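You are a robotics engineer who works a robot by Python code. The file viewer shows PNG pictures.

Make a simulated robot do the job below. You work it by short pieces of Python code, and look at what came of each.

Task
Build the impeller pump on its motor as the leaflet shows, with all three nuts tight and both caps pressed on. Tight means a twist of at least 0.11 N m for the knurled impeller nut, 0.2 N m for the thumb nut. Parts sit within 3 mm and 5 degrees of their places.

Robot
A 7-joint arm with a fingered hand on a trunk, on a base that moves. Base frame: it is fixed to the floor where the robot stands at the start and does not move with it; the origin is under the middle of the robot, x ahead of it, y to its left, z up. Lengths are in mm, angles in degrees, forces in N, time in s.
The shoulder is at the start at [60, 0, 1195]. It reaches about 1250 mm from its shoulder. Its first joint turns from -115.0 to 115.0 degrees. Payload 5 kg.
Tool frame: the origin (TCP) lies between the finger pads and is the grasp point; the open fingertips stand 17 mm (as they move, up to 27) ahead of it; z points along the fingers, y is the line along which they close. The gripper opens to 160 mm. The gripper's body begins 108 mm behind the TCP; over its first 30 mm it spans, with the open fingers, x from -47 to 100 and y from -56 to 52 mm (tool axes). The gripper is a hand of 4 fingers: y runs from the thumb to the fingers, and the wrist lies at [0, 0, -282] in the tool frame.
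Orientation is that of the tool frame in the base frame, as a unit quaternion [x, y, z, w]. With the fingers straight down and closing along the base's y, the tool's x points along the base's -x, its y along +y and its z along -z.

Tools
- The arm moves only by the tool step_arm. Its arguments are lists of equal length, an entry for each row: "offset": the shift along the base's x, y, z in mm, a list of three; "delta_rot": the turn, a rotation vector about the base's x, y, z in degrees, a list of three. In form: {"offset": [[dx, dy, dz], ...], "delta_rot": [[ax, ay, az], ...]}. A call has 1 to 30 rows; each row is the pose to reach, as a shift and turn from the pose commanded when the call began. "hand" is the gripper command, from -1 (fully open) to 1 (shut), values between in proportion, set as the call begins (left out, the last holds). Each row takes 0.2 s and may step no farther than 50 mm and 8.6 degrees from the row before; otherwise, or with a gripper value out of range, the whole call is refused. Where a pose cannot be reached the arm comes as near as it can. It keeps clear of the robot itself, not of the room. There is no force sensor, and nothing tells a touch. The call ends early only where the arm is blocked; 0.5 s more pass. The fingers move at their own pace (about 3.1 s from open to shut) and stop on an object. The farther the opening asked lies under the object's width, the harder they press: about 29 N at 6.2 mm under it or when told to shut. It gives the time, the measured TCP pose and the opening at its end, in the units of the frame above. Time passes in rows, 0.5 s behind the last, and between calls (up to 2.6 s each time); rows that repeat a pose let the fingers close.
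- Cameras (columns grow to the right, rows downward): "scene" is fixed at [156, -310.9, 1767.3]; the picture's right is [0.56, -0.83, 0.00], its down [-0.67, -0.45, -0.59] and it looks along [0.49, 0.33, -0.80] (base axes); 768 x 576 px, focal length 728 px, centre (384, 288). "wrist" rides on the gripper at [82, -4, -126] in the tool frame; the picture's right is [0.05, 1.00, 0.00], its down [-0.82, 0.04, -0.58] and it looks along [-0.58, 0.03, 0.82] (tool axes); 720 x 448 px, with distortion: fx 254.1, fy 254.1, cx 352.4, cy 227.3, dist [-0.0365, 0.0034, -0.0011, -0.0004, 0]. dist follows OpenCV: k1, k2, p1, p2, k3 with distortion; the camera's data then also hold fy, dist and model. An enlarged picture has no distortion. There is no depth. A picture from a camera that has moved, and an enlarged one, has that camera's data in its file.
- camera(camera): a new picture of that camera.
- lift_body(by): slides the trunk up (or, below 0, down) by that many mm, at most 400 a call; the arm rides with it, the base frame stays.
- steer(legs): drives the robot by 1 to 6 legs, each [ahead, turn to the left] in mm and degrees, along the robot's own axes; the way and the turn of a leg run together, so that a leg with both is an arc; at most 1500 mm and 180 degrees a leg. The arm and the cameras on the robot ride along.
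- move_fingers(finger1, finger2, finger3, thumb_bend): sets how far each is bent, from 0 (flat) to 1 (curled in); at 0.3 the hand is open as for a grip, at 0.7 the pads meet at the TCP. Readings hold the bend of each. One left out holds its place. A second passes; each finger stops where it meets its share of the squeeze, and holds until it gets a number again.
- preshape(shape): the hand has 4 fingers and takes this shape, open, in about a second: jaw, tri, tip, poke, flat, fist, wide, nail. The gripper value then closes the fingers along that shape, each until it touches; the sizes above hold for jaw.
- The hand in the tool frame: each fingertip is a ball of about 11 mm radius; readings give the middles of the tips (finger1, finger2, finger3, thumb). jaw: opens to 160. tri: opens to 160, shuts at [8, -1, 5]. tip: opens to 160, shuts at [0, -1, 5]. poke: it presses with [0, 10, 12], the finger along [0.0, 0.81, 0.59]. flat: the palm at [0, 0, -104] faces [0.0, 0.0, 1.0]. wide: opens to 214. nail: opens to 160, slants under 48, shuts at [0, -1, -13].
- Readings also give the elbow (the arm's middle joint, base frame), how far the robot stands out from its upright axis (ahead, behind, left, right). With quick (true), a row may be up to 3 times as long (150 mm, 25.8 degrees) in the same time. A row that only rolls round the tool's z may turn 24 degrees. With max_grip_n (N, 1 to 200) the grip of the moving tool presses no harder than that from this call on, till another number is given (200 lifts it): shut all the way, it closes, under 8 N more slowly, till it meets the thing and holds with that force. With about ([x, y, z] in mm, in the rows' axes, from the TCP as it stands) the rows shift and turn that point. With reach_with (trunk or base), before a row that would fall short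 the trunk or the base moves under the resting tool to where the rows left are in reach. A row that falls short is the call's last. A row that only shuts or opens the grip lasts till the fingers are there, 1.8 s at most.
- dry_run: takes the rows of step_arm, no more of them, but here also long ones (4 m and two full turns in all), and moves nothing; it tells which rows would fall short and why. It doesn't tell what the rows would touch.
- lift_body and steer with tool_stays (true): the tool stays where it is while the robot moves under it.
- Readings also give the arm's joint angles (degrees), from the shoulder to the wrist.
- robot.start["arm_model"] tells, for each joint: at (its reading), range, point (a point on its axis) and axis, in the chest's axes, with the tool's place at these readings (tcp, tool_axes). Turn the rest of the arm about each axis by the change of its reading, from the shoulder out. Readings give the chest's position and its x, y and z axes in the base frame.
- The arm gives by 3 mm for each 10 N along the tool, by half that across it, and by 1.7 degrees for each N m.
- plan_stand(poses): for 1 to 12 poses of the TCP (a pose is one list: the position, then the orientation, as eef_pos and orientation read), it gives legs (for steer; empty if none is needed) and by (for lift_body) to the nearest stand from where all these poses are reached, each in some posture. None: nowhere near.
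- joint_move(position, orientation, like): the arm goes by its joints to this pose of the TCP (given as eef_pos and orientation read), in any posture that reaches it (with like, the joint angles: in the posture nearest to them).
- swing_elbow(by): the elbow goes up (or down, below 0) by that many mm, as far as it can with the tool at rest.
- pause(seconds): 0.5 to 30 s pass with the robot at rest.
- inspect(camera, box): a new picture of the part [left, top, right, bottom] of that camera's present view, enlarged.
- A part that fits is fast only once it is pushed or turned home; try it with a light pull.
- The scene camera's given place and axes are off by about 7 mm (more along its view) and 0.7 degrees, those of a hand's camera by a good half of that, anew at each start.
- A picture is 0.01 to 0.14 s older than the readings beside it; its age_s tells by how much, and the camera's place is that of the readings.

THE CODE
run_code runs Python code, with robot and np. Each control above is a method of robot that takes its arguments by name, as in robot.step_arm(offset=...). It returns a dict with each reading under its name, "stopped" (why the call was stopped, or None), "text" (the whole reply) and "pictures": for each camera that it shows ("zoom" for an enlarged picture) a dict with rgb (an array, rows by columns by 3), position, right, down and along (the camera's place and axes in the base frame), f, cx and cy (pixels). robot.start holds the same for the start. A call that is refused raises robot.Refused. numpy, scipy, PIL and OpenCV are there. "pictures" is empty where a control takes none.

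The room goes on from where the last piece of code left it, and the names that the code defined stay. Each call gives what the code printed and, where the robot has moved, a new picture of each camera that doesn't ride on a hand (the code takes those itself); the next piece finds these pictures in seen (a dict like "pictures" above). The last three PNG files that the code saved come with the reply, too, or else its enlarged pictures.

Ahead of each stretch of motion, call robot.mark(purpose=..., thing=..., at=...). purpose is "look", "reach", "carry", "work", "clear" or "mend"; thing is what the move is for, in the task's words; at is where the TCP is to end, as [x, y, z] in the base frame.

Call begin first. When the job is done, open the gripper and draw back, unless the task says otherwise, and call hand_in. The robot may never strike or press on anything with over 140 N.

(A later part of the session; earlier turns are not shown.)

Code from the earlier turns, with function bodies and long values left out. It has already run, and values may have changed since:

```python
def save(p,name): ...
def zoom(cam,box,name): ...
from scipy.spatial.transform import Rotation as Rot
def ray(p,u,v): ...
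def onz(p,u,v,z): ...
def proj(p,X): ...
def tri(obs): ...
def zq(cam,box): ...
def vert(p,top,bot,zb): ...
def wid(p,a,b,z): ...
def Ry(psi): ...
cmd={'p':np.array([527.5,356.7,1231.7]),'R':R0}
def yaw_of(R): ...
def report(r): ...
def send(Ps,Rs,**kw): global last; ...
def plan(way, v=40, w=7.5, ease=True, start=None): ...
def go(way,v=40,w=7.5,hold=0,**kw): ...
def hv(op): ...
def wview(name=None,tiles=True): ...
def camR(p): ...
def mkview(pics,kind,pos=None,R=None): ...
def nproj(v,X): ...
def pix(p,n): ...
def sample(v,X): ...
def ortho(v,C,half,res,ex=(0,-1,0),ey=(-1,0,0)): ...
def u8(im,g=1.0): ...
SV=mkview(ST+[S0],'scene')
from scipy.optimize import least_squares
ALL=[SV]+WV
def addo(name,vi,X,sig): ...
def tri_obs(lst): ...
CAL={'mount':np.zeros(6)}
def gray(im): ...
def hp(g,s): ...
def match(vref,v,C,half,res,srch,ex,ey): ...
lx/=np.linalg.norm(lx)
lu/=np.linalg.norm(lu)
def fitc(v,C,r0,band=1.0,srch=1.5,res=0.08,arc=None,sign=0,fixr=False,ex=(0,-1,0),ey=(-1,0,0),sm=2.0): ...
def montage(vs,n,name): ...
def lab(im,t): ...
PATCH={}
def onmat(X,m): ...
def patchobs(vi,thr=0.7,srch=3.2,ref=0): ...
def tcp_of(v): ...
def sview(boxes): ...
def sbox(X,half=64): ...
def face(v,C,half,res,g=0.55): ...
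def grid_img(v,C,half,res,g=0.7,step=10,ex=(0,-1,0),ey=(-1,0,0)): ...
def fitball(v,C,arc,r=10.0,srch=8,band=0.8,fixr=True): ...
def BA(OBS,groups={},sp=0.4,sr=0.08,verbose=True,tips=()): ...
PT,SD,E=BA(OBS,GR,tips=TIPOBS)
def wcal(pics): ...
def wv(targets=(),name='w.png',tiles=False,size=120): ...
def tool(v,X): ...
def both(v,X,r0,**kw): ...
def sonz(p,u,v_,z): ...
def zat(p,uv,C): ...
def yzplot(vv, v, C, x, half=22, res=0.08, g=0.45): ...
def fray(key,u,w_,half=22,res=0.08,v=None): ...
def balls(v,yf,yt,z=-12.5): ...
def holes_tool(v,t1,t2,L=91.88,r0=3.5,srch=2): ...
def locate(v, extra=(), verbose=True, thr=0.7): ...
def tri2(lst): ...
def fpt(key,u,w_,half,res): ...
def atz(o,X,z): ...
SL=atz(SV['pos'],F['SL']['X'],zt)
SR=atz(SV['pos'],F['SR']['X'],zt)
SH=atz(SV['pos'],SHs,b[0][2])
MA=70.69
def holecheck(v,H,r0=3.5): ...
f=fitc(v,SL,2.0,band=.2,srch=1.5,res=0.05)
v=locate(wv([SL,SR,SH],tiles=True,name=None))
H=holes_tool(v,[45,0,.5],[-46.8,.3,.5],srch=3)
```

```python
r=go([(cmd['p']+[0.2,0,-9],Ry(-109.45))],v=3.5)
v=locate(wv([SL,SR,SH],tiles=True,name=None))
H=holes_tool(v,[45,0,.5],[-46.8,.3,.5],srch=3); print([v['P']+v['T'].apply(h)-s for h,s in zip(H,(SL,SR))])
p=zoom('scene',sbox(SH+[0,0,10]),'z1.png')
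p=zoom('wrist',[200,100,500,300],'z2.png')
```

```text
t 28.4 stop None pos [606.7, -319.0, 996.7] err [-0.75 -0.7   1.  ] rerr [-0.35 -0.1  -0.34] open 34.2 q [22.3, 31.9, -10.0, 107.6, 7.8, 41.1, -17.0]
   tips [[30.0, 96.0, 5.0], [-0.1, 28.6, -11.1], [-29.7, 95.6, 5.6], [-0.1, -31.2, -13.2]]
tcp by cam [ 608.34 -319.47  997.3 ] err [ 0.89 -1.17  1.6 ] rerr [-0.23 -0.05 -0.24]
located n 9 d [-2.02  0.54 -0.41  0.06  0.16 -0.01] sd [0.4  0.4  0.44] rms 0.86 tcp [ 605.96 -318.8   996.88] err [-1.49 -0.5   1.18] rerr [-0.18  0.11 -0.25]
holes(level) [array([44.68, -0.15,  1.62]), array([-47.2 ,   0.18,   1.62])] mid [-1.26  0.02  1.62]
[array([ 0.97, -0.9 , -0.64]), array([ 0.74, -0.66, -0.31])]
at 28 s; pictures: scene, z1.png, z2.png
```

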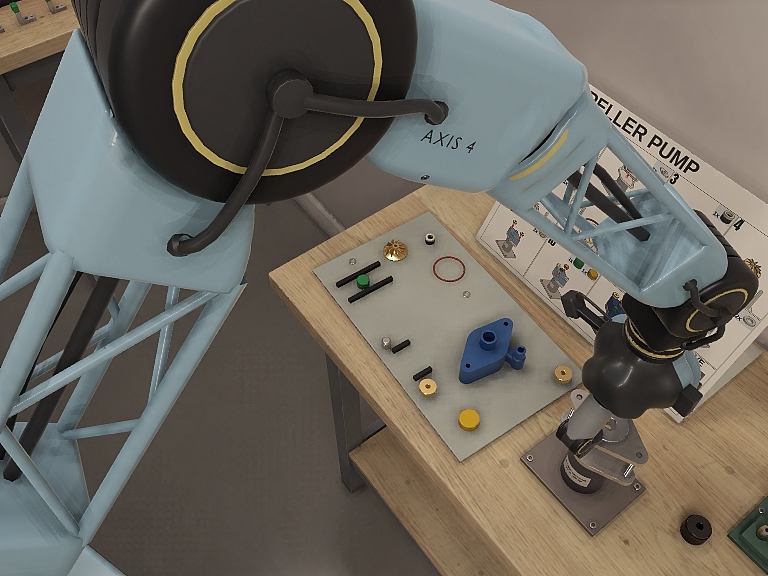

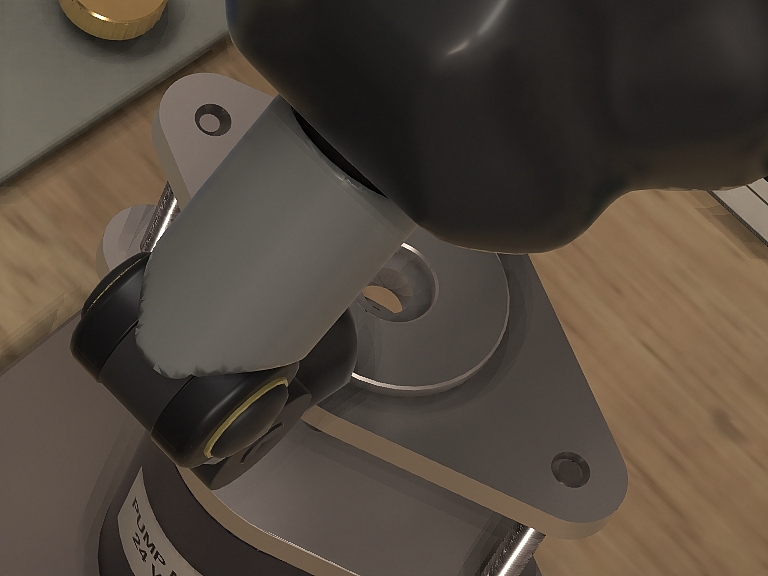

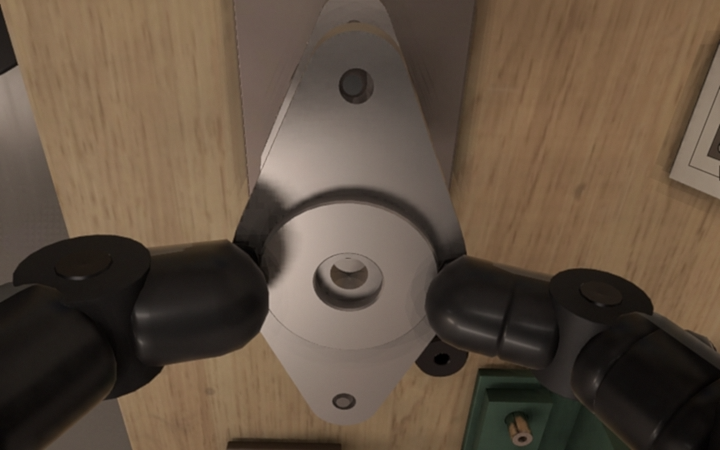

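```python
_locate=locate
def locate(v,**kw):
    for i in range(2):
        vb=kw.get('verbose',True)
        ALL.append(v); 
        try: o=patchobs(len(ALL)-1,srch=7.2 if i==0 else 2.4)
        finally: ALL.pop()
        if len(o)<4: print('locate: too few',len(o)); return v
        X=np.array([PATCH[k][0] for k,_,_,_ in o]); n=np.array([x[2] for x in o]); sg=np.array([x[3] for x in o])
        p0=v['pos0']+v['R0'].apply(CAL['mount'][:3]); Rb=v['R0']*Rot.from_rotvec(CAL['mount'][3:],degrees=True)
        def f(d):
            Y=(Rot.from_rotvec(d[3:],degrees=True)*Rb).inv().apply(X-p0-d[:3]); e=(Y[:,:2]/Y[:,2:]-n)/sg[:,None]/(1+(n**2).sum(1,keepdims=True))**.5
            e2=(e**2).sum(1,keepdims=True)+1e-12; e=e*np.sqrt(4*np.log1p(e2/4)/e2)
            return np.r_[e.ravel(),d[:3]/1.0,d[3:]/0.12]
        s=least_squares(f,v.get('d',np.zeros(6))); d=s.x
        v['d']=d; v['pos']=p0+d[:3]; v['R']=Rot.from_rotvec(d[3:],degrees=True)*Rb; v['P'],v['T']=tcp_of(v); v['obs']=o
    sd=np.sqrt(np.diag(np.linalg.inv(s.jac.T@s.jac)))
    print('located n',len(X),'d',d,'sd',sd[:3],'rms %.2f'%np.sqrt((s.fun[:-6]**2).mean()),'tcp',v['P'],'err',v['P']-v['cmd'][0],'rerr',(v['T']*v['cmd'][1].inv()).as_rotvec(degrees=True))
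    return v
r=go([(cmd['p']+[-0.5,0.5,-22],Ry(-109.35))],v=5)
v=locate(wv([SL,SR,SH],tiles=True,name=None))
p=zoom('scene',sbox(SH+[0,0,-10]),'z1.png')
p=zoom('wrist',[200,100,500,300],'z2.png')
```

```text
t 30.3 stop None pos [605.2, -318.0, 972.5] err [-1.75 -0.2  -1.2 ] rerr [-0.07  0.09  0.13] open 34.1 q [22.7, 33.7, -9.5, 108.1, 8.1, 38.8, -17.7]
   tips [[30.0, 96.0, 5.0], [-0.1, 28.6, -11.1], [-29.7, 95.6, 5.6], [-0.1, -31.2, -13.2]]
tcp by cam [ 606.36 -318.14  972.83] err [-0.59 -0.34 -0.87] rerr [-0.18 -0.04  0.12]
located n 22 d [-1.58  0.53  0.39  0.04  0.05  0.03] sd [0.34 0.27 0.13] rms 0.80 tcp [ 604.72 -317.55  973.19] err [-2.23  0.25 -0.51] rerr [-0.14  0.01  0.15]
at 30 s; pictures: scene, z1.png, z2.png
```

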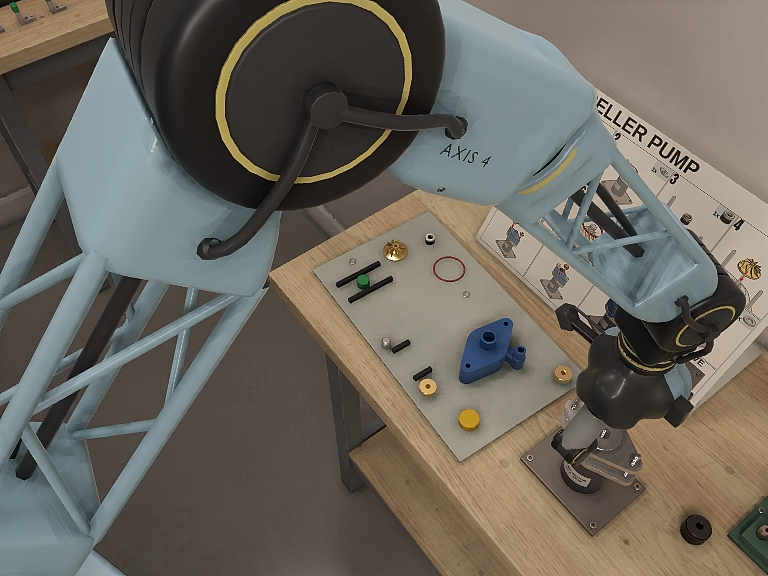

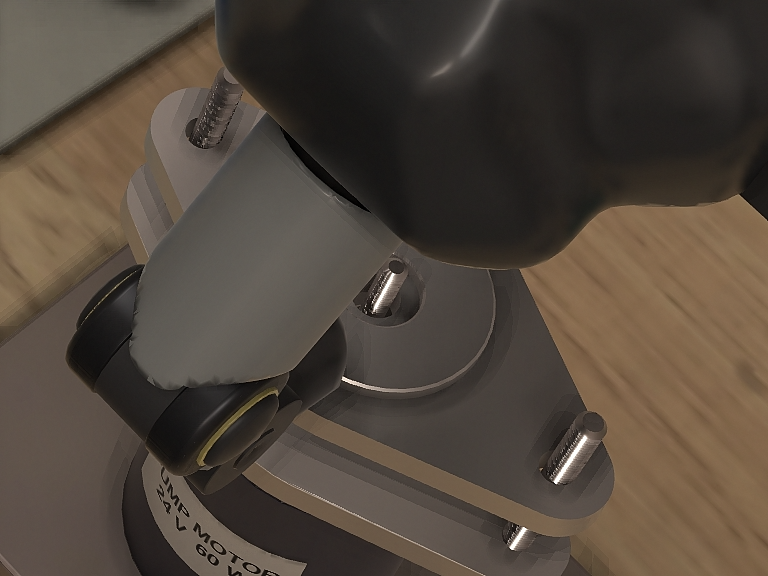

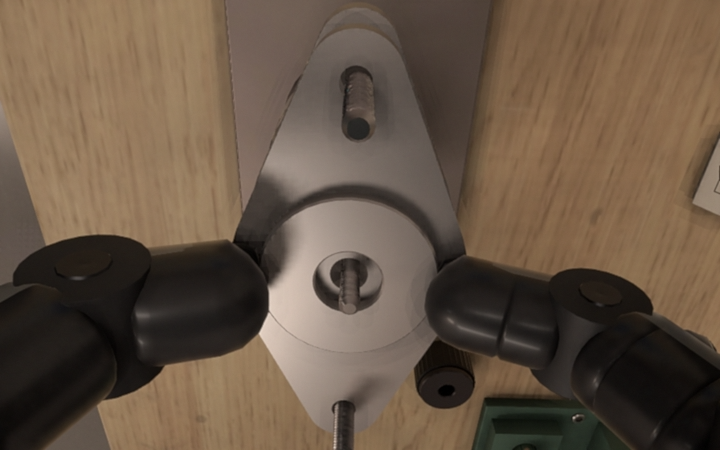

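```python
r=go([([607.1,-318.1,949],None)],v=5)
v=locate(wv([SL,SR,SH],tiles=True,name=None))
p=zoom('scene',sbox(SH+[0,0,-25]),'z1.png')
p=zoom('wrist',[200,100,500,300],'z2.png')
```

```text
t 31.9 stop None pos [606.1, -318.0, 949.4] err [-1.   0.1  0.4] rerr [-0.07  0.09  0.13] open 34.2 q [23.1, 35.7, -9.0, 108.2, 8.6, 36.7, -18.1]
   tips [[30.0, 96.0, 5.0], [-0.1, 28.6, -11.1], [-29.7, 95.6, 5.6], [-0.1, -31.2, -13.2]]
tcp by cam [ 606.95 -318.52  950.32] err [-0.15 -0.42  1.32] rerr [-0.23  0.02  0.07]
located n 17 d [-1.52  0.55 -0.38  0.04  0.03  0.07] sd [0.35 0.3  0.13] rms 0.84 tcp [ 605.47 -317.92  949.91] err [-1.63  0.18  0.91] rerr [-0.19  0.05  0.14]
at 32 s; pictures: scene, z1.png, z2.png
```

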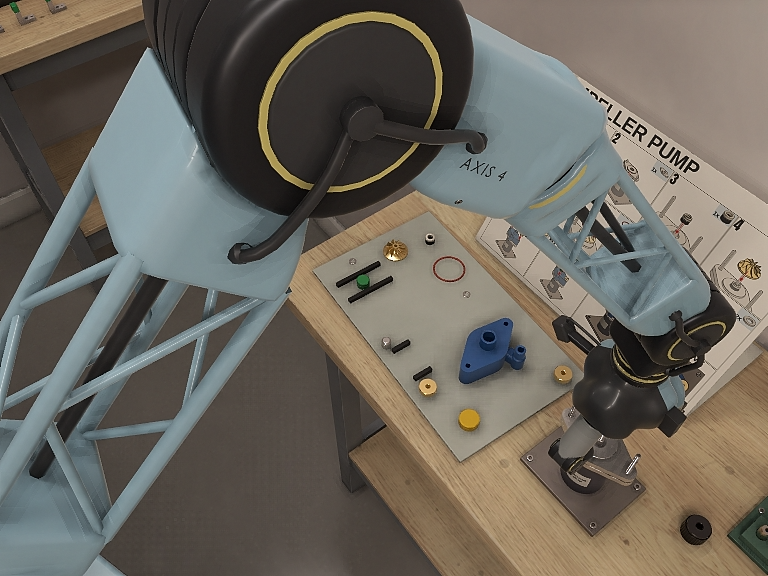

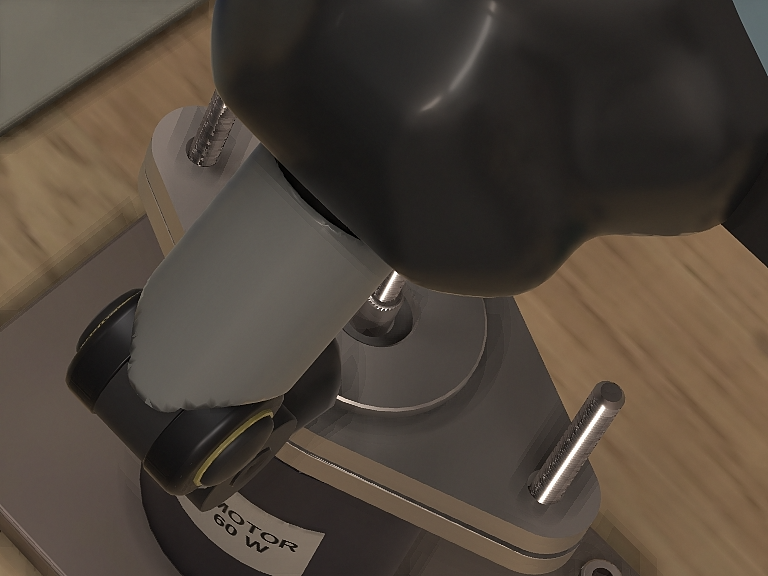

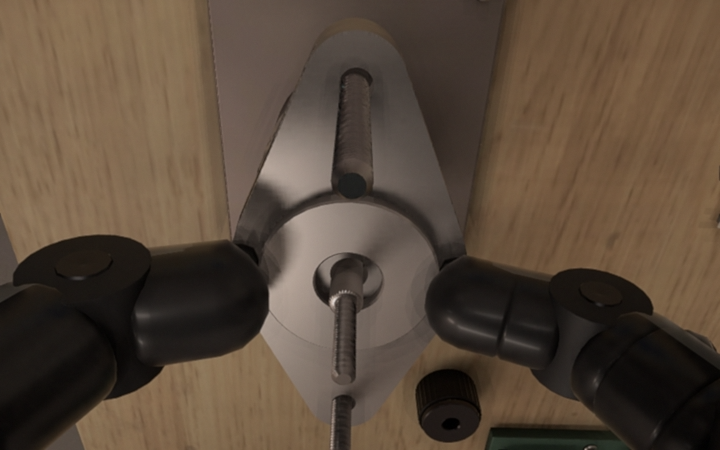

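```python
r=go([(cmd['p']+[0,0,-2.2],None)])
robot.mark(purpose='clear',thing='back plate',at=[607,-318,1015])
r=go([(cmd['p'],None)],hand=hv(42))
r=go([([607,-318,1020],None)],v=25)
v=locate(wv([SL,SR,SH],tiles=True,name=None))
Y,g,a,b=both(v,np.array([604.75,-319.25,952.6]),22,band=.5,srch=2); print('boss top',Y,g,a['r'],b['r'])
p=zoom('scene',sbox(SH+[0,0,-25]),'z1.png')
p=zoom('wrist',[200,50,500,250],'z2.png')
```

```text
t 32.3 stop None pos [606.0, -318.0, 948.9] err [-1.1  0.1  2.1] rerr [-0.16  0.03  0.13] open 34.4 q [23.1, 35.8, -9.0, 108.2, 8.6, 36.6, -18.1]
   tips [[30.0, 96.0, 5.0], [-0.1, 28.6, -11.1], [-29.7, 95.6, 5.6], [-0.3, -30.6, -14.1]]
t 33.9 stop None pos [606.5, -318.7, 947.1] err [-0.6 -0.6  0.3] rerr [-0.25 -0.04  0.13] open 42.6 q [23.1, 35.9, -8.9, 108.4, 8.6, 36.2, -18.2]
   tips [[30.0, 96.0, 5.0], [0.3, 33.4, -11.6], [-29.7, 95.6, 5.6], [-0.1, -34.6, -14.2]]
t 35.4 stop None pos [606.4, -319.5, 1020.2] err [-0.6 -1.5  0.2] rerr [-0.25 -0.04  0.13] open 40.9 q [22.3, 30.0, -10.1, 107.0, 7.1, 43.5, -17.0]
   tips [[30.0, 121.8, -13.4], [0.0, 31.0, -11.7], [-29.1, 124.6, -14.3], [-0.1, -34.6, -14.2]]
tcp by cam [ 606.77 -320.41 1020.22] err [-0.23 -2.41  0.22] rerr [-0.19 -0.12  0.21]
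located n 29 d [-1.36  1.37  0.1  -0.01  0.09 -0.03] sd [0.39 0.27 0.14] rms 0.68 tcp [ 605.16 -319.04 1020.37] err [-1.84 -1.04  0.37] rerr [-0.2  -0.03  0.18]
boss top [ 605.17 -319.16  952.29] 0.03156180424933654 21.65371864218043 21.95061703490105
at 35 s; pictures: scene, z1.png, z2.png
```

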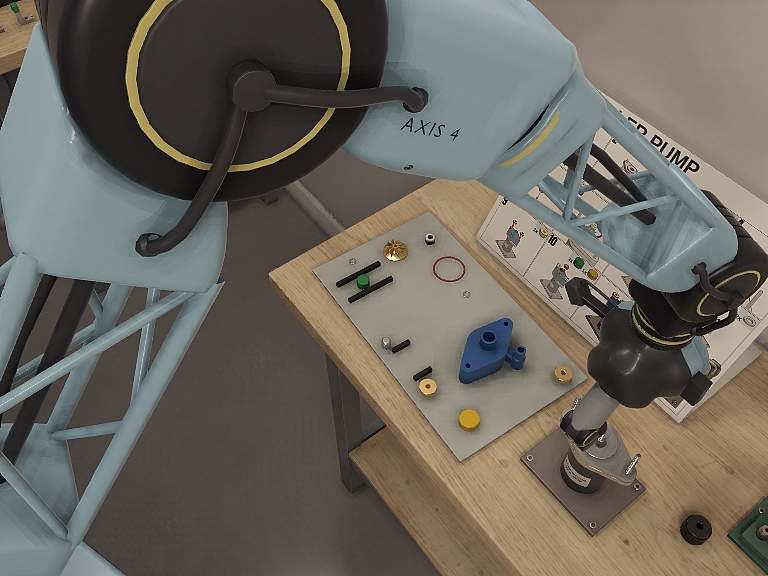

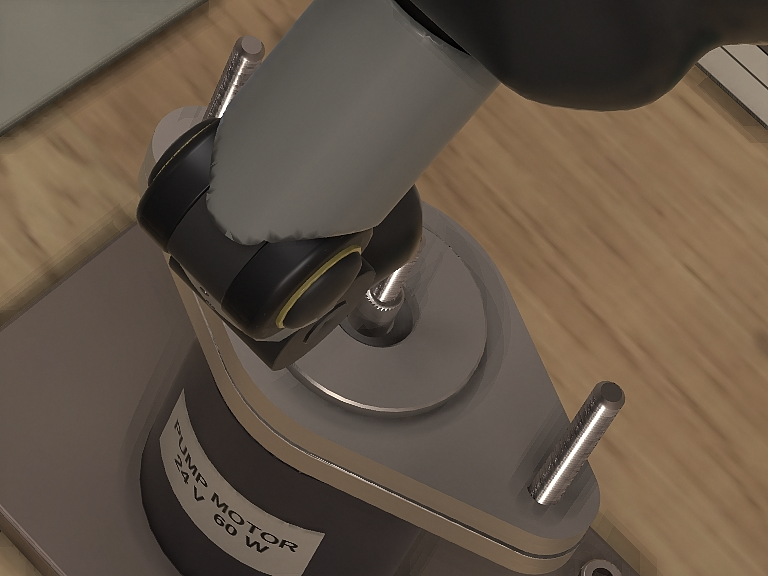

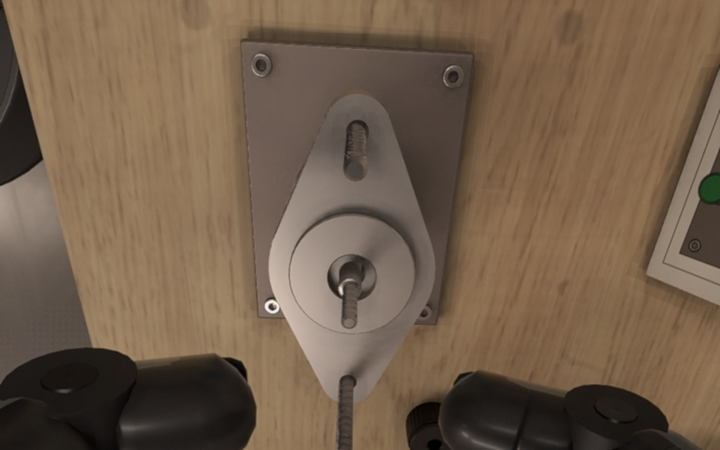

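```python
LN=np.cross(lx,lu); LN*=-np.sign(LN[0]); L0=PT['l1'].copy()
HP=[([30,125,-13],13),([-30,125,-13],13),([30,96,5],13),([-30,96,5],13),([30,100,-60],16),([-30,100,-60],16),([0,-90,-60],18),([100,0,-108],5),([50,56,-108],5),([50,-56,-108],5),([-47,56,-108],5),([-47,-56,-108],5),([110,0,-140],28)]
def leafclear(way,**kw):
    Ps,Rs=plan(way,**kw); return round(min((p+R.apply(h)-L0)@LN-r_ for p,R in zip(Ps,Rs) for h,r_ in HP),1)
ZM=857.2
SE=PT['seal'].copy()
way=[([680,-200,1020],Ry(-80)),([790,0,950],Ry(-28)),([834.5,54,895],Ry(-15))]
print(leafclear(way+[([834.5,54,858],None)]))
robot.mark(purpose='reach',thing='shaft seal',at=[834,54,858])
r=go(way,v=42,w=8,hand=hv(28))
v=locate(wv([SE],tiles=True))
f=fitc(v,SE,4.4,band=.3,sign=1); print(f['X'],f['r'],tool(v,f['X']))
p=zoom('scene',sbox(SE),'z1.png')
```

```text
15.6
t 39.0 stop None pos [835.2, 55.3, 894.6] err [ 0.7  1.3 -0.4] rerr [0.24 0.08 0.05] open 28.0 q [4.1, 52.5, 12.7, 82.9, -13.7, 46.2, -61.7]
   tips [[29.5, 121.7, -11.5], [-0.5, 23.4, -12.5], [-30.1, 124.4, -15.2], [0.2, -27.8, -13.9]]
tcp by cam [834.07  54.44 894.65] err [-0.43  0.44 -0.35] rerr [ 0.19  0.07 -0.08]
located n 12 d [-0.08 -1.13  0.28  0.12  0.04  0.07] sd [0.21 0.24 0.17] rms 1.04 tcp [833.93  53.68 894.84] err [-0.57 -0.32 -0.16] rerr [ 0.31  0.1  -0.01]
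[833.84  54.08 868.86] 4.442409748147929 [ 0.11  0.24 25.98]
at 39 s; pictures: scene, w.png, z1.png
```

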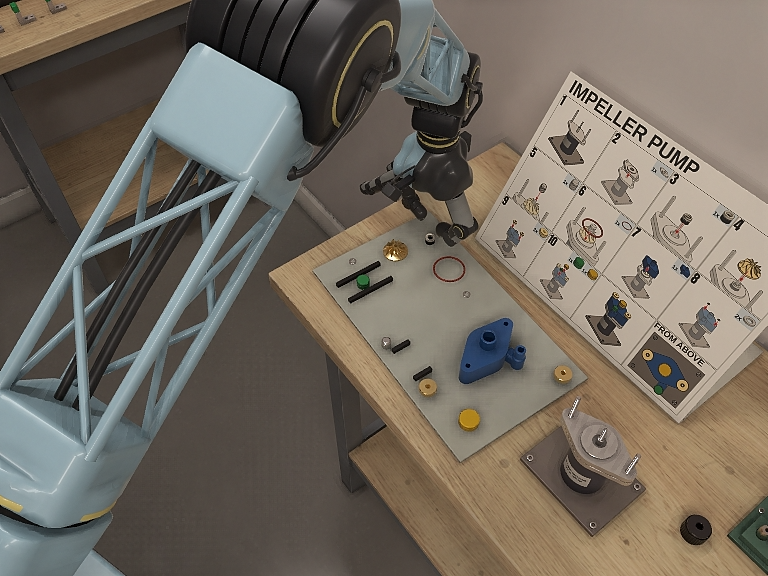

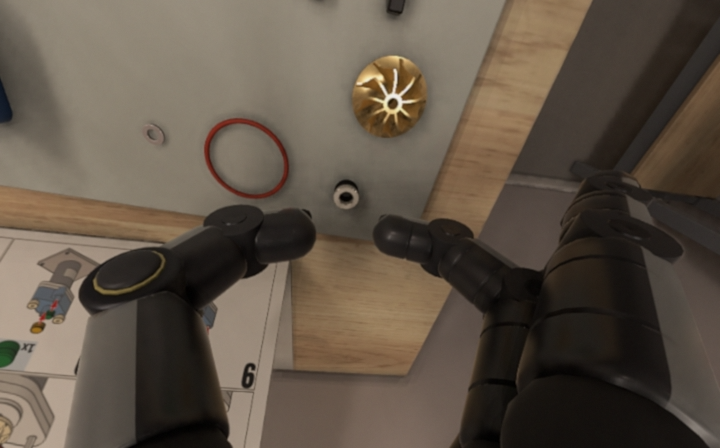

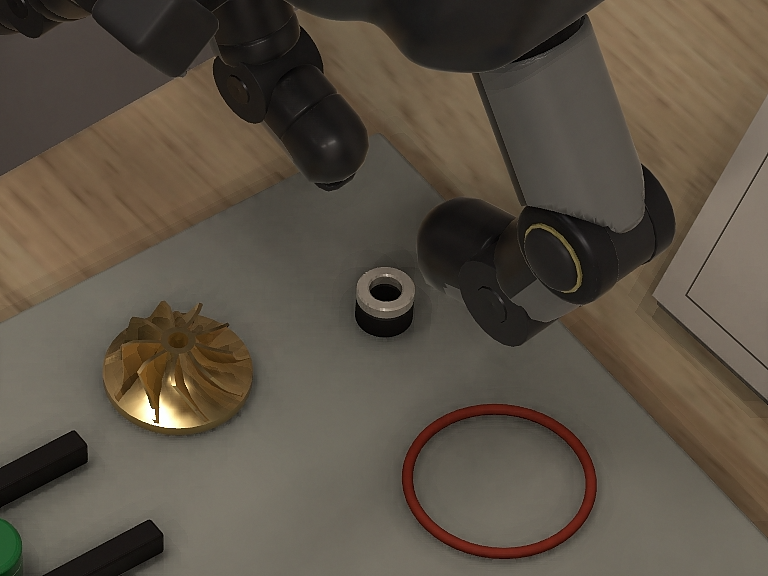

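```python
r=go([([834.4,54.5,857.6],None)],v=12)
v=locate(wv([SE],tiles=True,name=None))
f=fitc(v,SE,4.4,band=.3,sign=1); print(f['X'],f['r'],tool(v,f['X'])); balls(v,24,-26.5)
p=zoom('scene',sbox(SE),'z1.png')
p=zoom('wrist',[280,190,410,272],'z2.png')
```

```text
t 40.6 stop None pos [832.9, 54.5, 858.1] err [-1.5  0.   0.5] rerr [ 0.23 -0.03 -0.06] open 28.0 q [3.8, 55.1, 12.2, 82.9, -14.2, 43.5, -61.2]
   tips [[29.5, 121.7, -11.5], [-0.5, 23.4, -12.5], [-30.1, 124.4, -15.2], [0.2, -27.8, -13.9]]
tcp by cam [833.81  54.03 858.16] err [-0.59 -0.47  0.56] rerr [ 0.23  0.05 -0.08]
located n 5 d [-0.87  0.26  0.98  0.05  0.06 -0.14] sd [0.24 0.36 0.3 ] rms 0.31 tcp [832.76  54.2  859.04] err [-1.64 -0.3   1.44] rerr [ 0.28  0.11 -0.22]
[834.    54.38 868.86] 4.460899509871853 [-1.12  0.53 -9.82]
balls [array([  0.13,  23.95, -12.39]), array([ -0.89, -26.46, -13.15])]
at 41 s; pictures: scene, z1.png, z2.png
```

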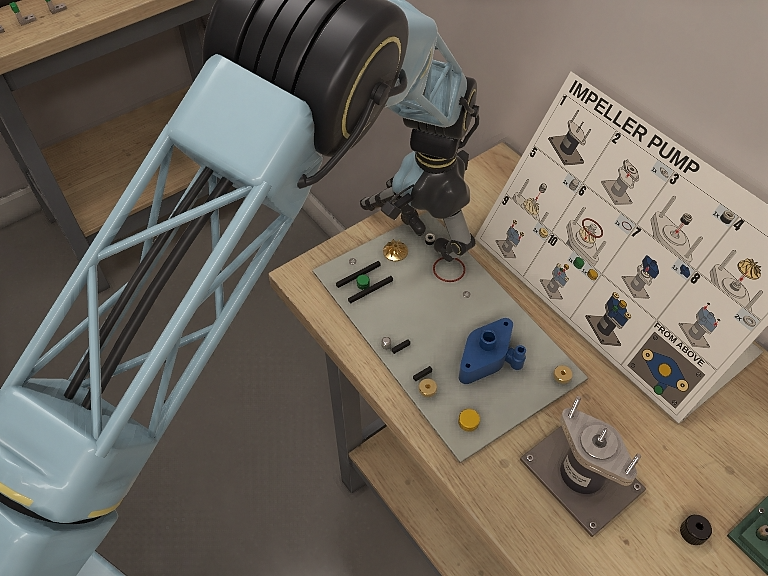

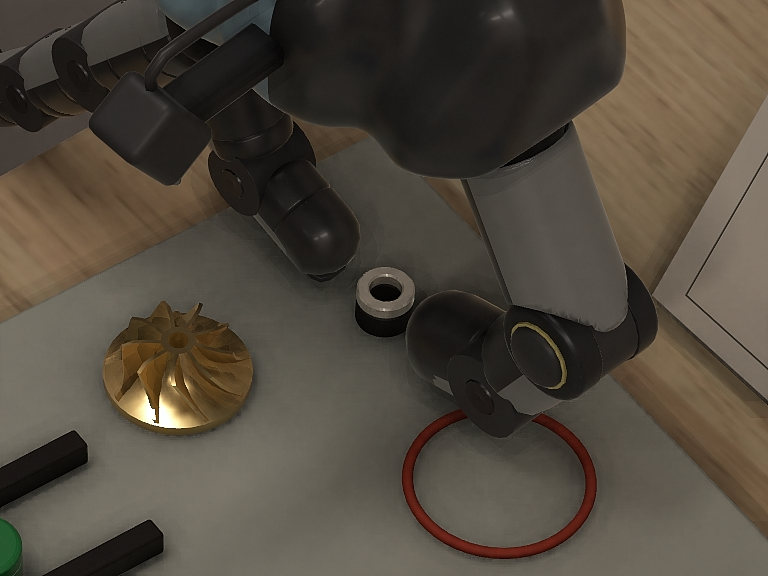

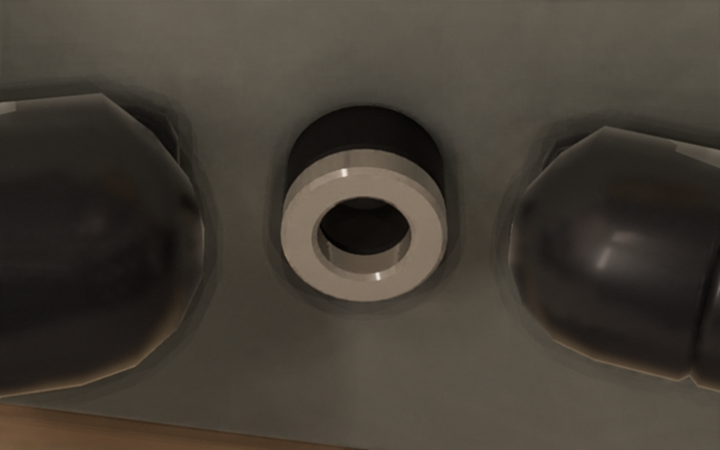

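```python
def tshift(d): return cmd['R'].apply(d)
r=go([(cmd['p']+tshift([-0.8,0.5,1.2]),None)])
v=wv([SE],name=None); X,g,a,b=both(v,SE,4.4,band=.3,sign=1); print(tool(v,a['X']),a['r'])
r=go([(cmd['p'],None)],hand=1,max_grip_n=8)
v=wv([SE],name=None); f=fitc(v,SE,4.4,band=.3,sign=1); print(f['X'],f['r'],tool(v,f['X'])); balls(v,18,-20)
p=zoom('scene',sbox(SE),'z1.png')
p=zoom('wrist',[280,190,410,272],'z2.png')
```

```text
t 41.2 stop None pos [836.2, 56.0, 856.0] err [ 0.9   1.22 -0.4 ] rerr [ 0.24  0.08 -0.06] open 28.0 q [3.7, 55.4, 12.2, 82.7, -14.2, 43.5, -61.2]
   tips [[29.5, 121.7, -11.5], [-0.5, 23.4, -12.5], [-30.1, 124.4, -15.2], [0.2, -27.8, -13.9]]
tcp by cam [834.94  54.36 855.72] err [-0.36 -0.41 -0.68] rerr [ 0.3   0.07 -0.18]
[  0.56  -0.57 -13.15] 4.4092879373935805
t 42.9 stop None pos [833.9, 56.0, 857.0] err [-1.4   1.22  0.6 ] rerr [ 0.34 -0.04 -0.06] open 10.1 q [3.7, 55.3, 12.2, 82.7, -14.2, 43.5, -61.2]
   tips [[30.1, 107.3, -1.9], [0.4, 13.2, -12.0], [-29.9, 110.1, -2.7], [-0.5, -19.5, -15.2]]
tcp by cam [835.11  56.22 856.4 ] err [-0.19  1.45 -0.  ] rerr [ 0.47  0.05 -0.11]
[834.23  54.28 868.86] 4.366646835582376 [  0.38  -2.01 -12.48]
balls [array([ -1.21,  14.73, -12.8 ]), array([ -1.82, -19.84, -13.81])]
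at 43 s; pictures: scene, z1.png, z2.png
```

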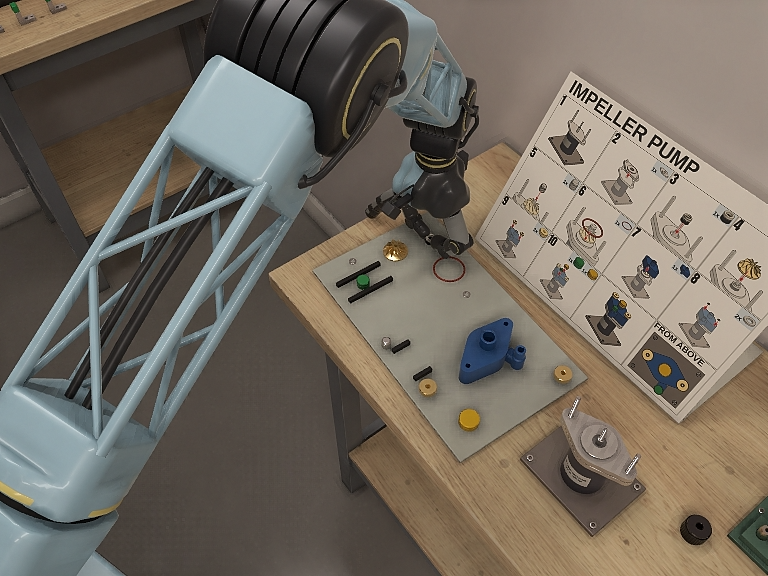

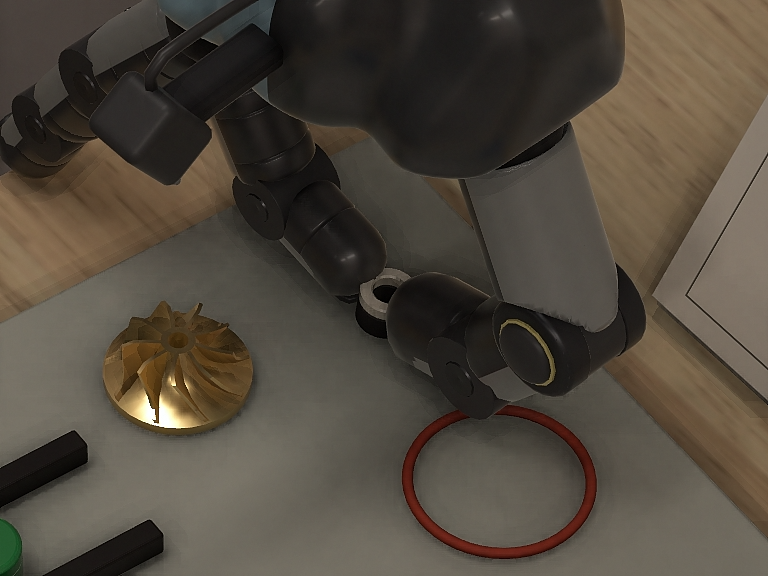

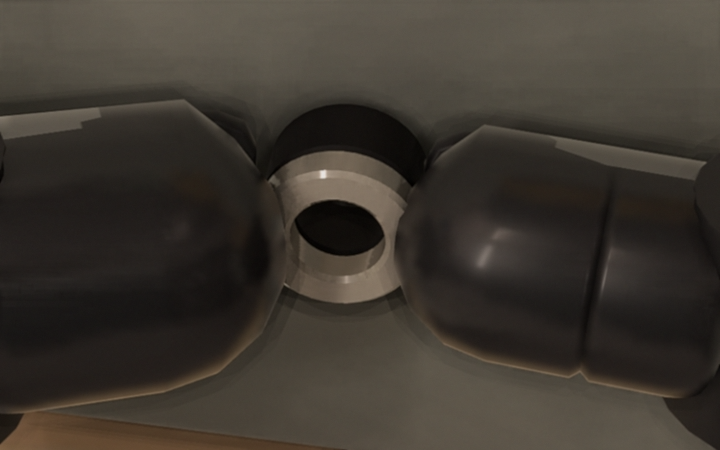

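```python
robot.mark(purpose='carry',thing='shaft seal',at=[605,-319,953])
r=go([(cmd['p']+[0,0,30],None)],v=8)
v=locate(wv([v['P']+[0,0,40]],tiles=True,name=None))
Xs=v['P']+v['T'].apply([0,-2,-11.5])
Y,g,a,b=both(v,Xs,4.4,band=.2,sign=1,srch=2.5); print(tool(v,Y),g,a['r'],b['r'],tool(v,a['X'])); balls(v,15,-20)
montage([a['vis'],b['vis']],2,'o.png')
p=zoom('scene',sbox(Xs),'z1.png')
p=zoom('wrist',[280,190,410,272],'z2.png')
```

```text
t 44.5 stop None pos [835.4, 55.4, 885.7] err [ 0.1   0.62 -0.7 ] rerr [ 0.23 -0.03 -0.06] open 6.0 q [4.1, 53.1, 12.7, 82.8, -13.9, 45.5, -61.5]
   tips [[30.1, 95.0, 5.1], [-0.3, 12.6, -10.7], [-29.7, 94.9, 4.6], [0.2, -17.9, -13.6]]
tcp by cam [835.87  53.65 886.66] err [ 0.57 -1.13  0.26] rerr [ 0.37  0.02 -0.08]
located n 9 d [-0.99  0.38  0.27 -0.01  0.03 -0.04] sd [0.2  0.32 0.25] rms 1.07 tcp [834.8   53.95 886.89] err [-0.51 -0.83  0.49] rerr [ 0.36  0.05 -0.12]
[-0.15 -3.89 -9.67] 0.47111481827504664 4.77187148911902 4.459651859787201 [  1.45  -3.85 -11.51]
balls [array([  1.74,  11.57, -10.7 ]), array([ -1.34, -17.97, -13.11])]
at 45 s; pictures: scene, o.png, z1.png, z2.png
```

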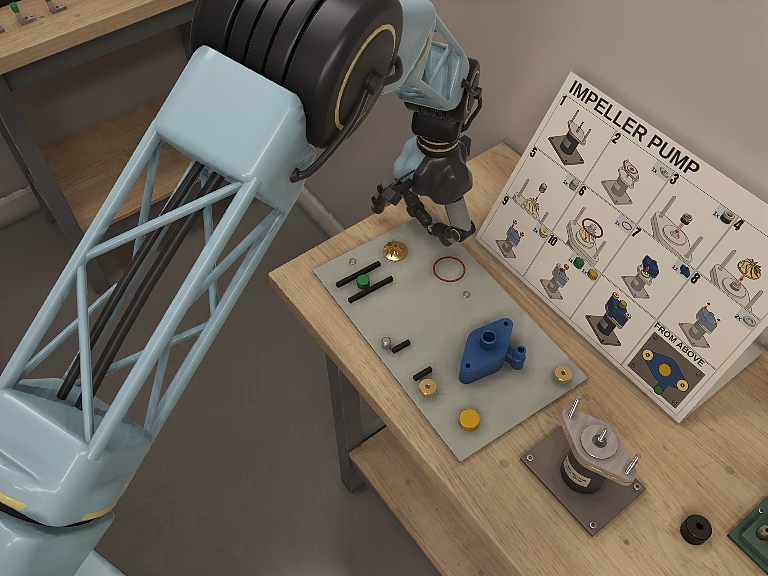

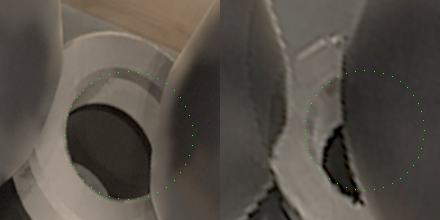

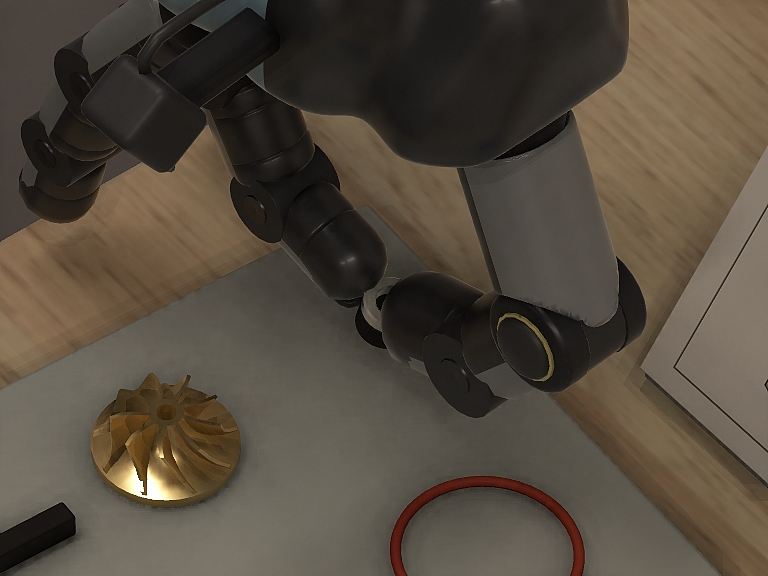

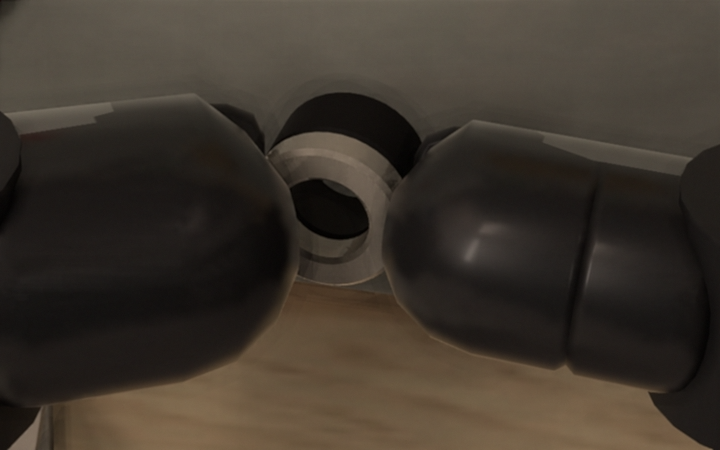

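```python
zw=p; zs=zq('scene',sbox(Xs))
def pview(v,p): return {'pics':[p],'pos':v['pos'],'R':v['R']}
def ppix(v,p,X): return np.array(pix(p,nproj(v,X)[0])).T
def fitrev(v,obs,x0,free=None,verbose=True):
    # obs: (view,pic,r,h,[(u,v)..]); h measured down from the part's top; x0: top centre in tool frame
    th=np.radians(np.arange(0,360,1.0))
    def f(x):
        A=Rot.from_rotvec([x[3],x[4],0],degrees=True); out=[]
        for vv,pp,r_,h,uv in obs:
            if isinstance(h,str): h=x[5]
            C=v['P']+v['T'].apply(x[:3]+A.apply(np.c_[r_*np.cos(th),r_*np.sin(th),h+0*th])); U=ppix(vv,pp,C)
            k=np.linalg.norm(C[0]-vv['pos'])/pp['f']
            for q in uv:
                d=np.linalg.norm(U-q,axis=1); i=d.argmin(); t=U[(i+1)%360]-U[i-1]; t/=np.linalg.norm(t); e=np.array(q)-U[i]; out.append((e[0]*t[1]-e[1]*t[0])*k/0.12)
        return np.r_[out,(x[:3]-x0[:3])/3,x[3:5]/20,(x[5]-x0[5])/2]
    x0=np.array(x0,float); s=least_squares(f,x0,diff_step=None,x_scale=[1,1,1,5,5,1],loss='soft_l1'); sd=np.sqrt(np.diag(np.linalg.inv(s.jac.T@s.jac)))
    A=Rot.from_rotvec([s.x[3],s.x[4],0],degrees=True)
    if verbose: print('fit',s.x,'sd',sd,'rms %.2f'%np.sqrt((s.fun[:-6]**2).mean()),'axis',A.apply([0,0,1]))
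    return s.x,A.apply([0,0,1])
obs=[(v,zw,8,11.5,[(273,137),(290,112),(320,96),(347,92),(380,99),(408,120),(420,143)]),
(v,zw,8,'h',[(272,150),(295,136),(323,131),(360,138),(388,158),(400,178)]),
(v,zw,4.45,0.2,[(290,187),(305,179),(322,178),(350,190),(365,207),(369,226),(362,248),(345,262),(325,264),(302,256)]),
(v,zw,7.7,0.2,[(297,279),(325,284),(355,283),(383,268)]),
(SV,zs,8,11.5,[(355,320),(362,338),(382,347)])]
x,ax=fitrev(v,obs,[-0.15,-3.9,-9.7,0,0,3.5]); print('bottom',x[:3]+11.5*ax)
```

```text
fit [ -0.16  -3.43  -8.81 -10.84  -3.87   2.97] sd [0.27 0.07 0.39 0.63 0.71 0.23] rms 1.58 axis [-0.07  0.19  0.98]
bottom [-0.93 -1.27  2.45]
at 45 s; pictures: 459_zoom.png
```

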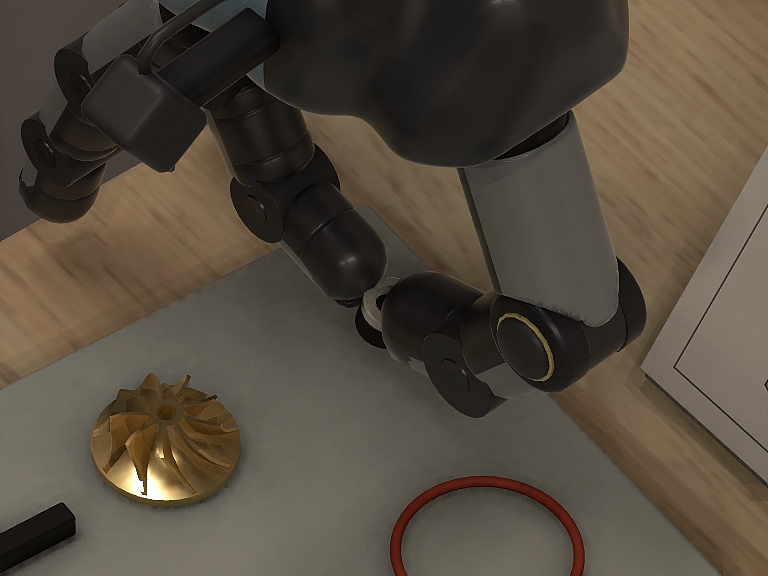

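```python
PSI=-109.3
def tcp_for(X,t,psi): return np.array(X,float)-Ry(psi).apply(t)
ERR=np.array([-1.9,0,0.3])
tgt=tcp_for([604.78,-319.28,988.7],[-0.6,-1.9,4],PSI)
way=[([810,25,950],Ry(-22)),([690,-170,1020],Ry(-80)),(tgt-ERR+[4,10,24],Ry(PSI+2)),(tgt-ERR,Ry(PSI))]
print(tgt,leafclear(way))
r=go(way,v=32,w=6.5)
v=locate(wv([SH,SH+[0,0,12]],tiles=True,name=None)); print('shaft tip in tool',tool(v,SH))
zs=zoom('scene',sbox(SH),'z1.png')
zw=zoom('wrist',[280,190,410,272],'z2.png')
```

```text
[ 606.77 -319.34  992.7 ] 35.4
t 49.0 stop None pos [606.6, -318.8, 993.2] err [-2.07  0.54  0.8 ] rerr [-0.09 -0.07 -0.08] open 6.0 q [22.0, 32.2, -10.5, 107.6, 8.5, 40.7, -17.9]
   tips [[30.1, 95.0, 5.1], [-0.3, 12.6, -10.7], [-29.7, 94.9, 4.6], [0.2, -17.9, -13.6]]
tcp by cam [ 606.84 -319.94  993.56] err [-1.83 -0.6   1.16] rerr [-0.26 -0.24 -0.11]
located n 21 d [-0.63  1.12 -0.51  0.08  0.05  0.04] sd [0.39 0.29 0.13] rms 0.79 tcp [ 606.16 -318.67  992.96] err [-2.51  0.68  0.56] rerr [-0.18 -0.19 -0.08]
shaft tip in tool [-1.02 -1.12  7.22]
at 49 s; pictures: scene, z1.png, z2.png
```

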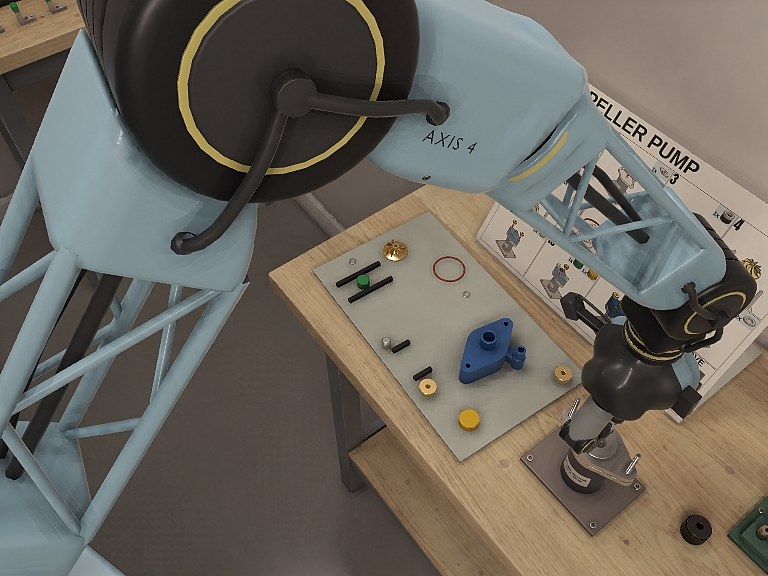

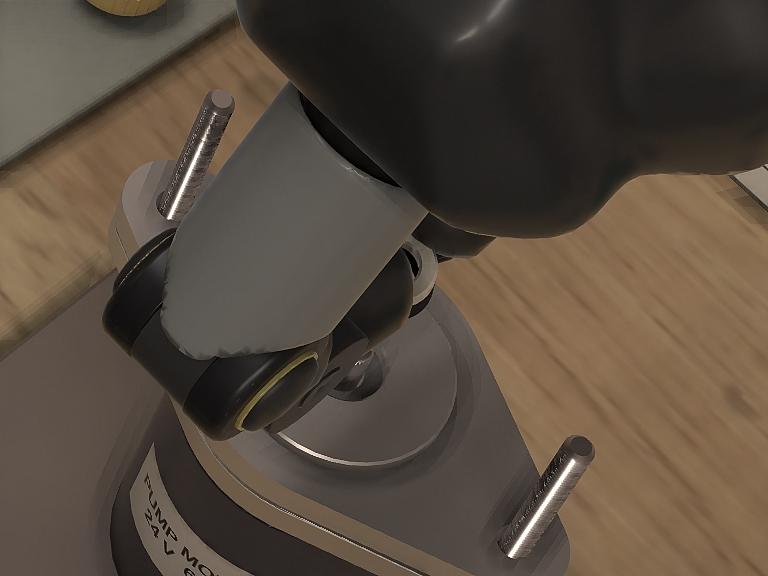

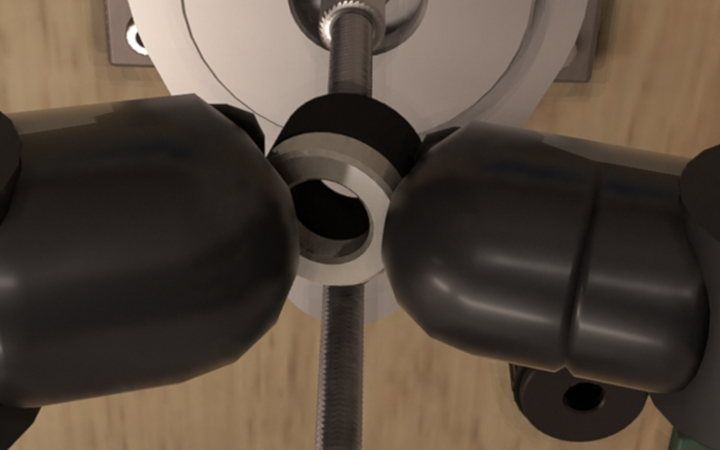

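```python
p0=cmd['p'].copy()
r=go([(p0+tshift([-0.1,0.1,8]),None),(p0+tshift([-0.3,0.7,16]),None),(p0+tshift([-0.3,0.7,24]),None)],v=4)
v=locate(wv([SH,SH+[0,0,-12]],tiles=True,name=None)); print('shaft tip in tool',tool(v,SH))
zs=zoom('scene',sbox(SH),'z1.png')
zw=zoom('wrist',[280,190,410,272],'z2.png')
```

```text
t 51.1 stop None pos [608.4, -319.5, 968.3] err [-0.83  0.36 -0.1 ] rerr [-0.19 -0.13  0.02] open 6.0 q [22.4, 34.3, -10.0, 107.9, 8.9, 38.4, -18.3]
   tips [[30.1, 95.0, 5.1], [-0.3, 12.6, -10.7], [-29.7, 94.9, 4.6], [0.2, -17.9, -13.6]]
tcp by cam [ 606.65 -320.84  968.6 ] err [-2.58 -0.98  0.2 ] rerr [-0.29 -0.25 -0.05]
located n 23 d [ 0.04  1.1  -0.34  0.07  0.01  0.06] sd [0.33 0.25 0.13] rms 0.83 tcp [ 606.74 -319.6   968.17] err [-2.49  0.26 -0.23] rerr [-0.22 -0.23  0.01]
shaft tip in tool [ -0.38  -1.86 -17.58]
at 51 s; pictures: scene, z1.png, z2.png
```

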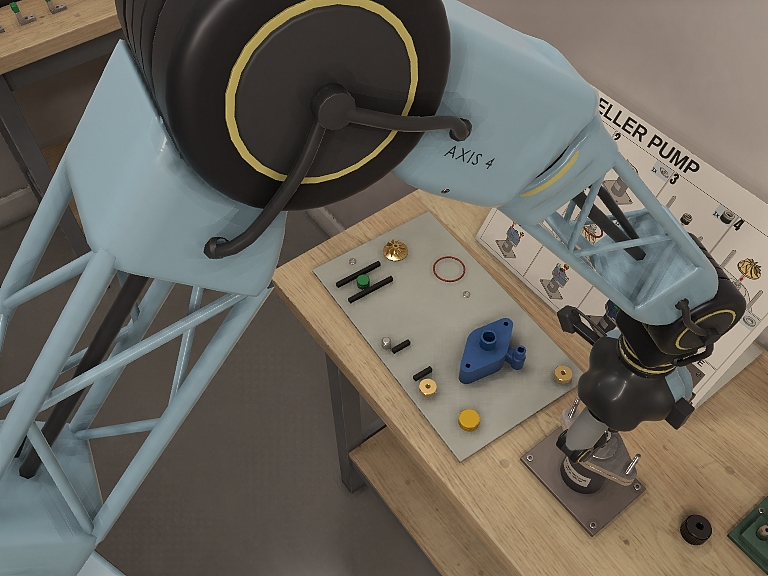

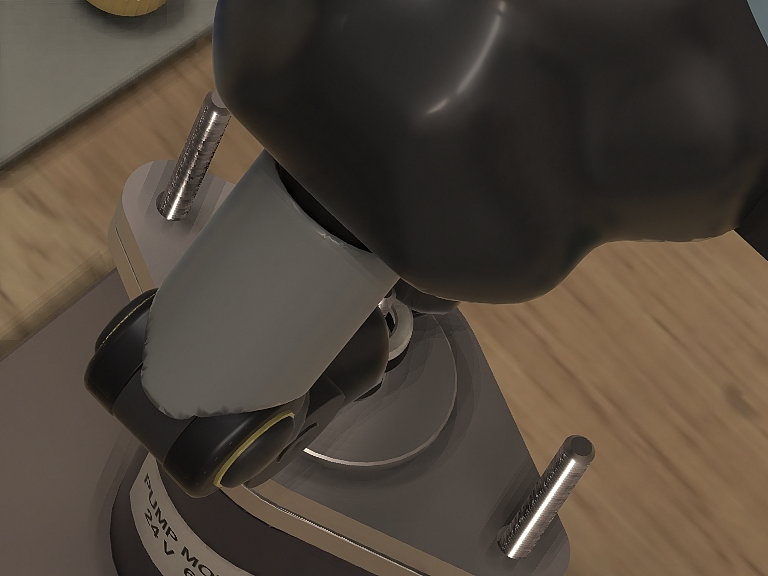

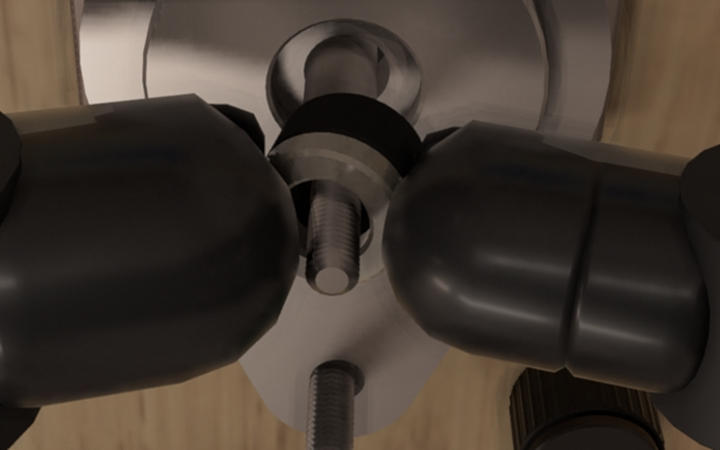

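```python
p0=cmd['p'].copy()
r=go([(p0+tshift([0.45,-0.4,5]),None),(p0+tshift([0.4,-0.3,12]),None)],v=3)
v=locate(wv([SH,SH+[0,0,-25]],tiles=True,name=None)); print('shaft tip in tool',tool(v,SH))
zs=zoom('scene',sbox(SH),'z1.png')
zw=zoom('wrist',[280,190,410,272],'z2.png')
```

```text
t 53.0 stop None pos [608.3, -319.9, 955.5] err [-0.78 -0.52 -0.9 ] rerr [ 0.16 -0.03 -0.08] open 6.9 q [22.7, 35.4, -9.6, 107.8, 9.3, 37.7, -18.6]
   tips [[30.1, 95.0, 5.1], [-0.4, 12.3, -11.7], [-29.7, 94.9, 4.6], [0.2, -18.0, -15.5]]
tcp by cam [ 608.56 -319.92  955.7 ] err [-0.52 -0.54 -0.7 ] rerr [ 0.13 -0.04 -0.  ]
located n 19 d [-1.26  1.24  0.34 -0.    0.02  0.  ] sd [0.35 0.3  0.13] rms 0.94 tcp [ 607.26 -318.69  956.05] err [-1.82  0.69 -0.35] rerr [ 0.13 -0.02 -0.  ]
shaft tip in tool [ -1.3   -2.15 -29.7 ]
at 53 s; pictures: scene, z1.png, z2.png
```

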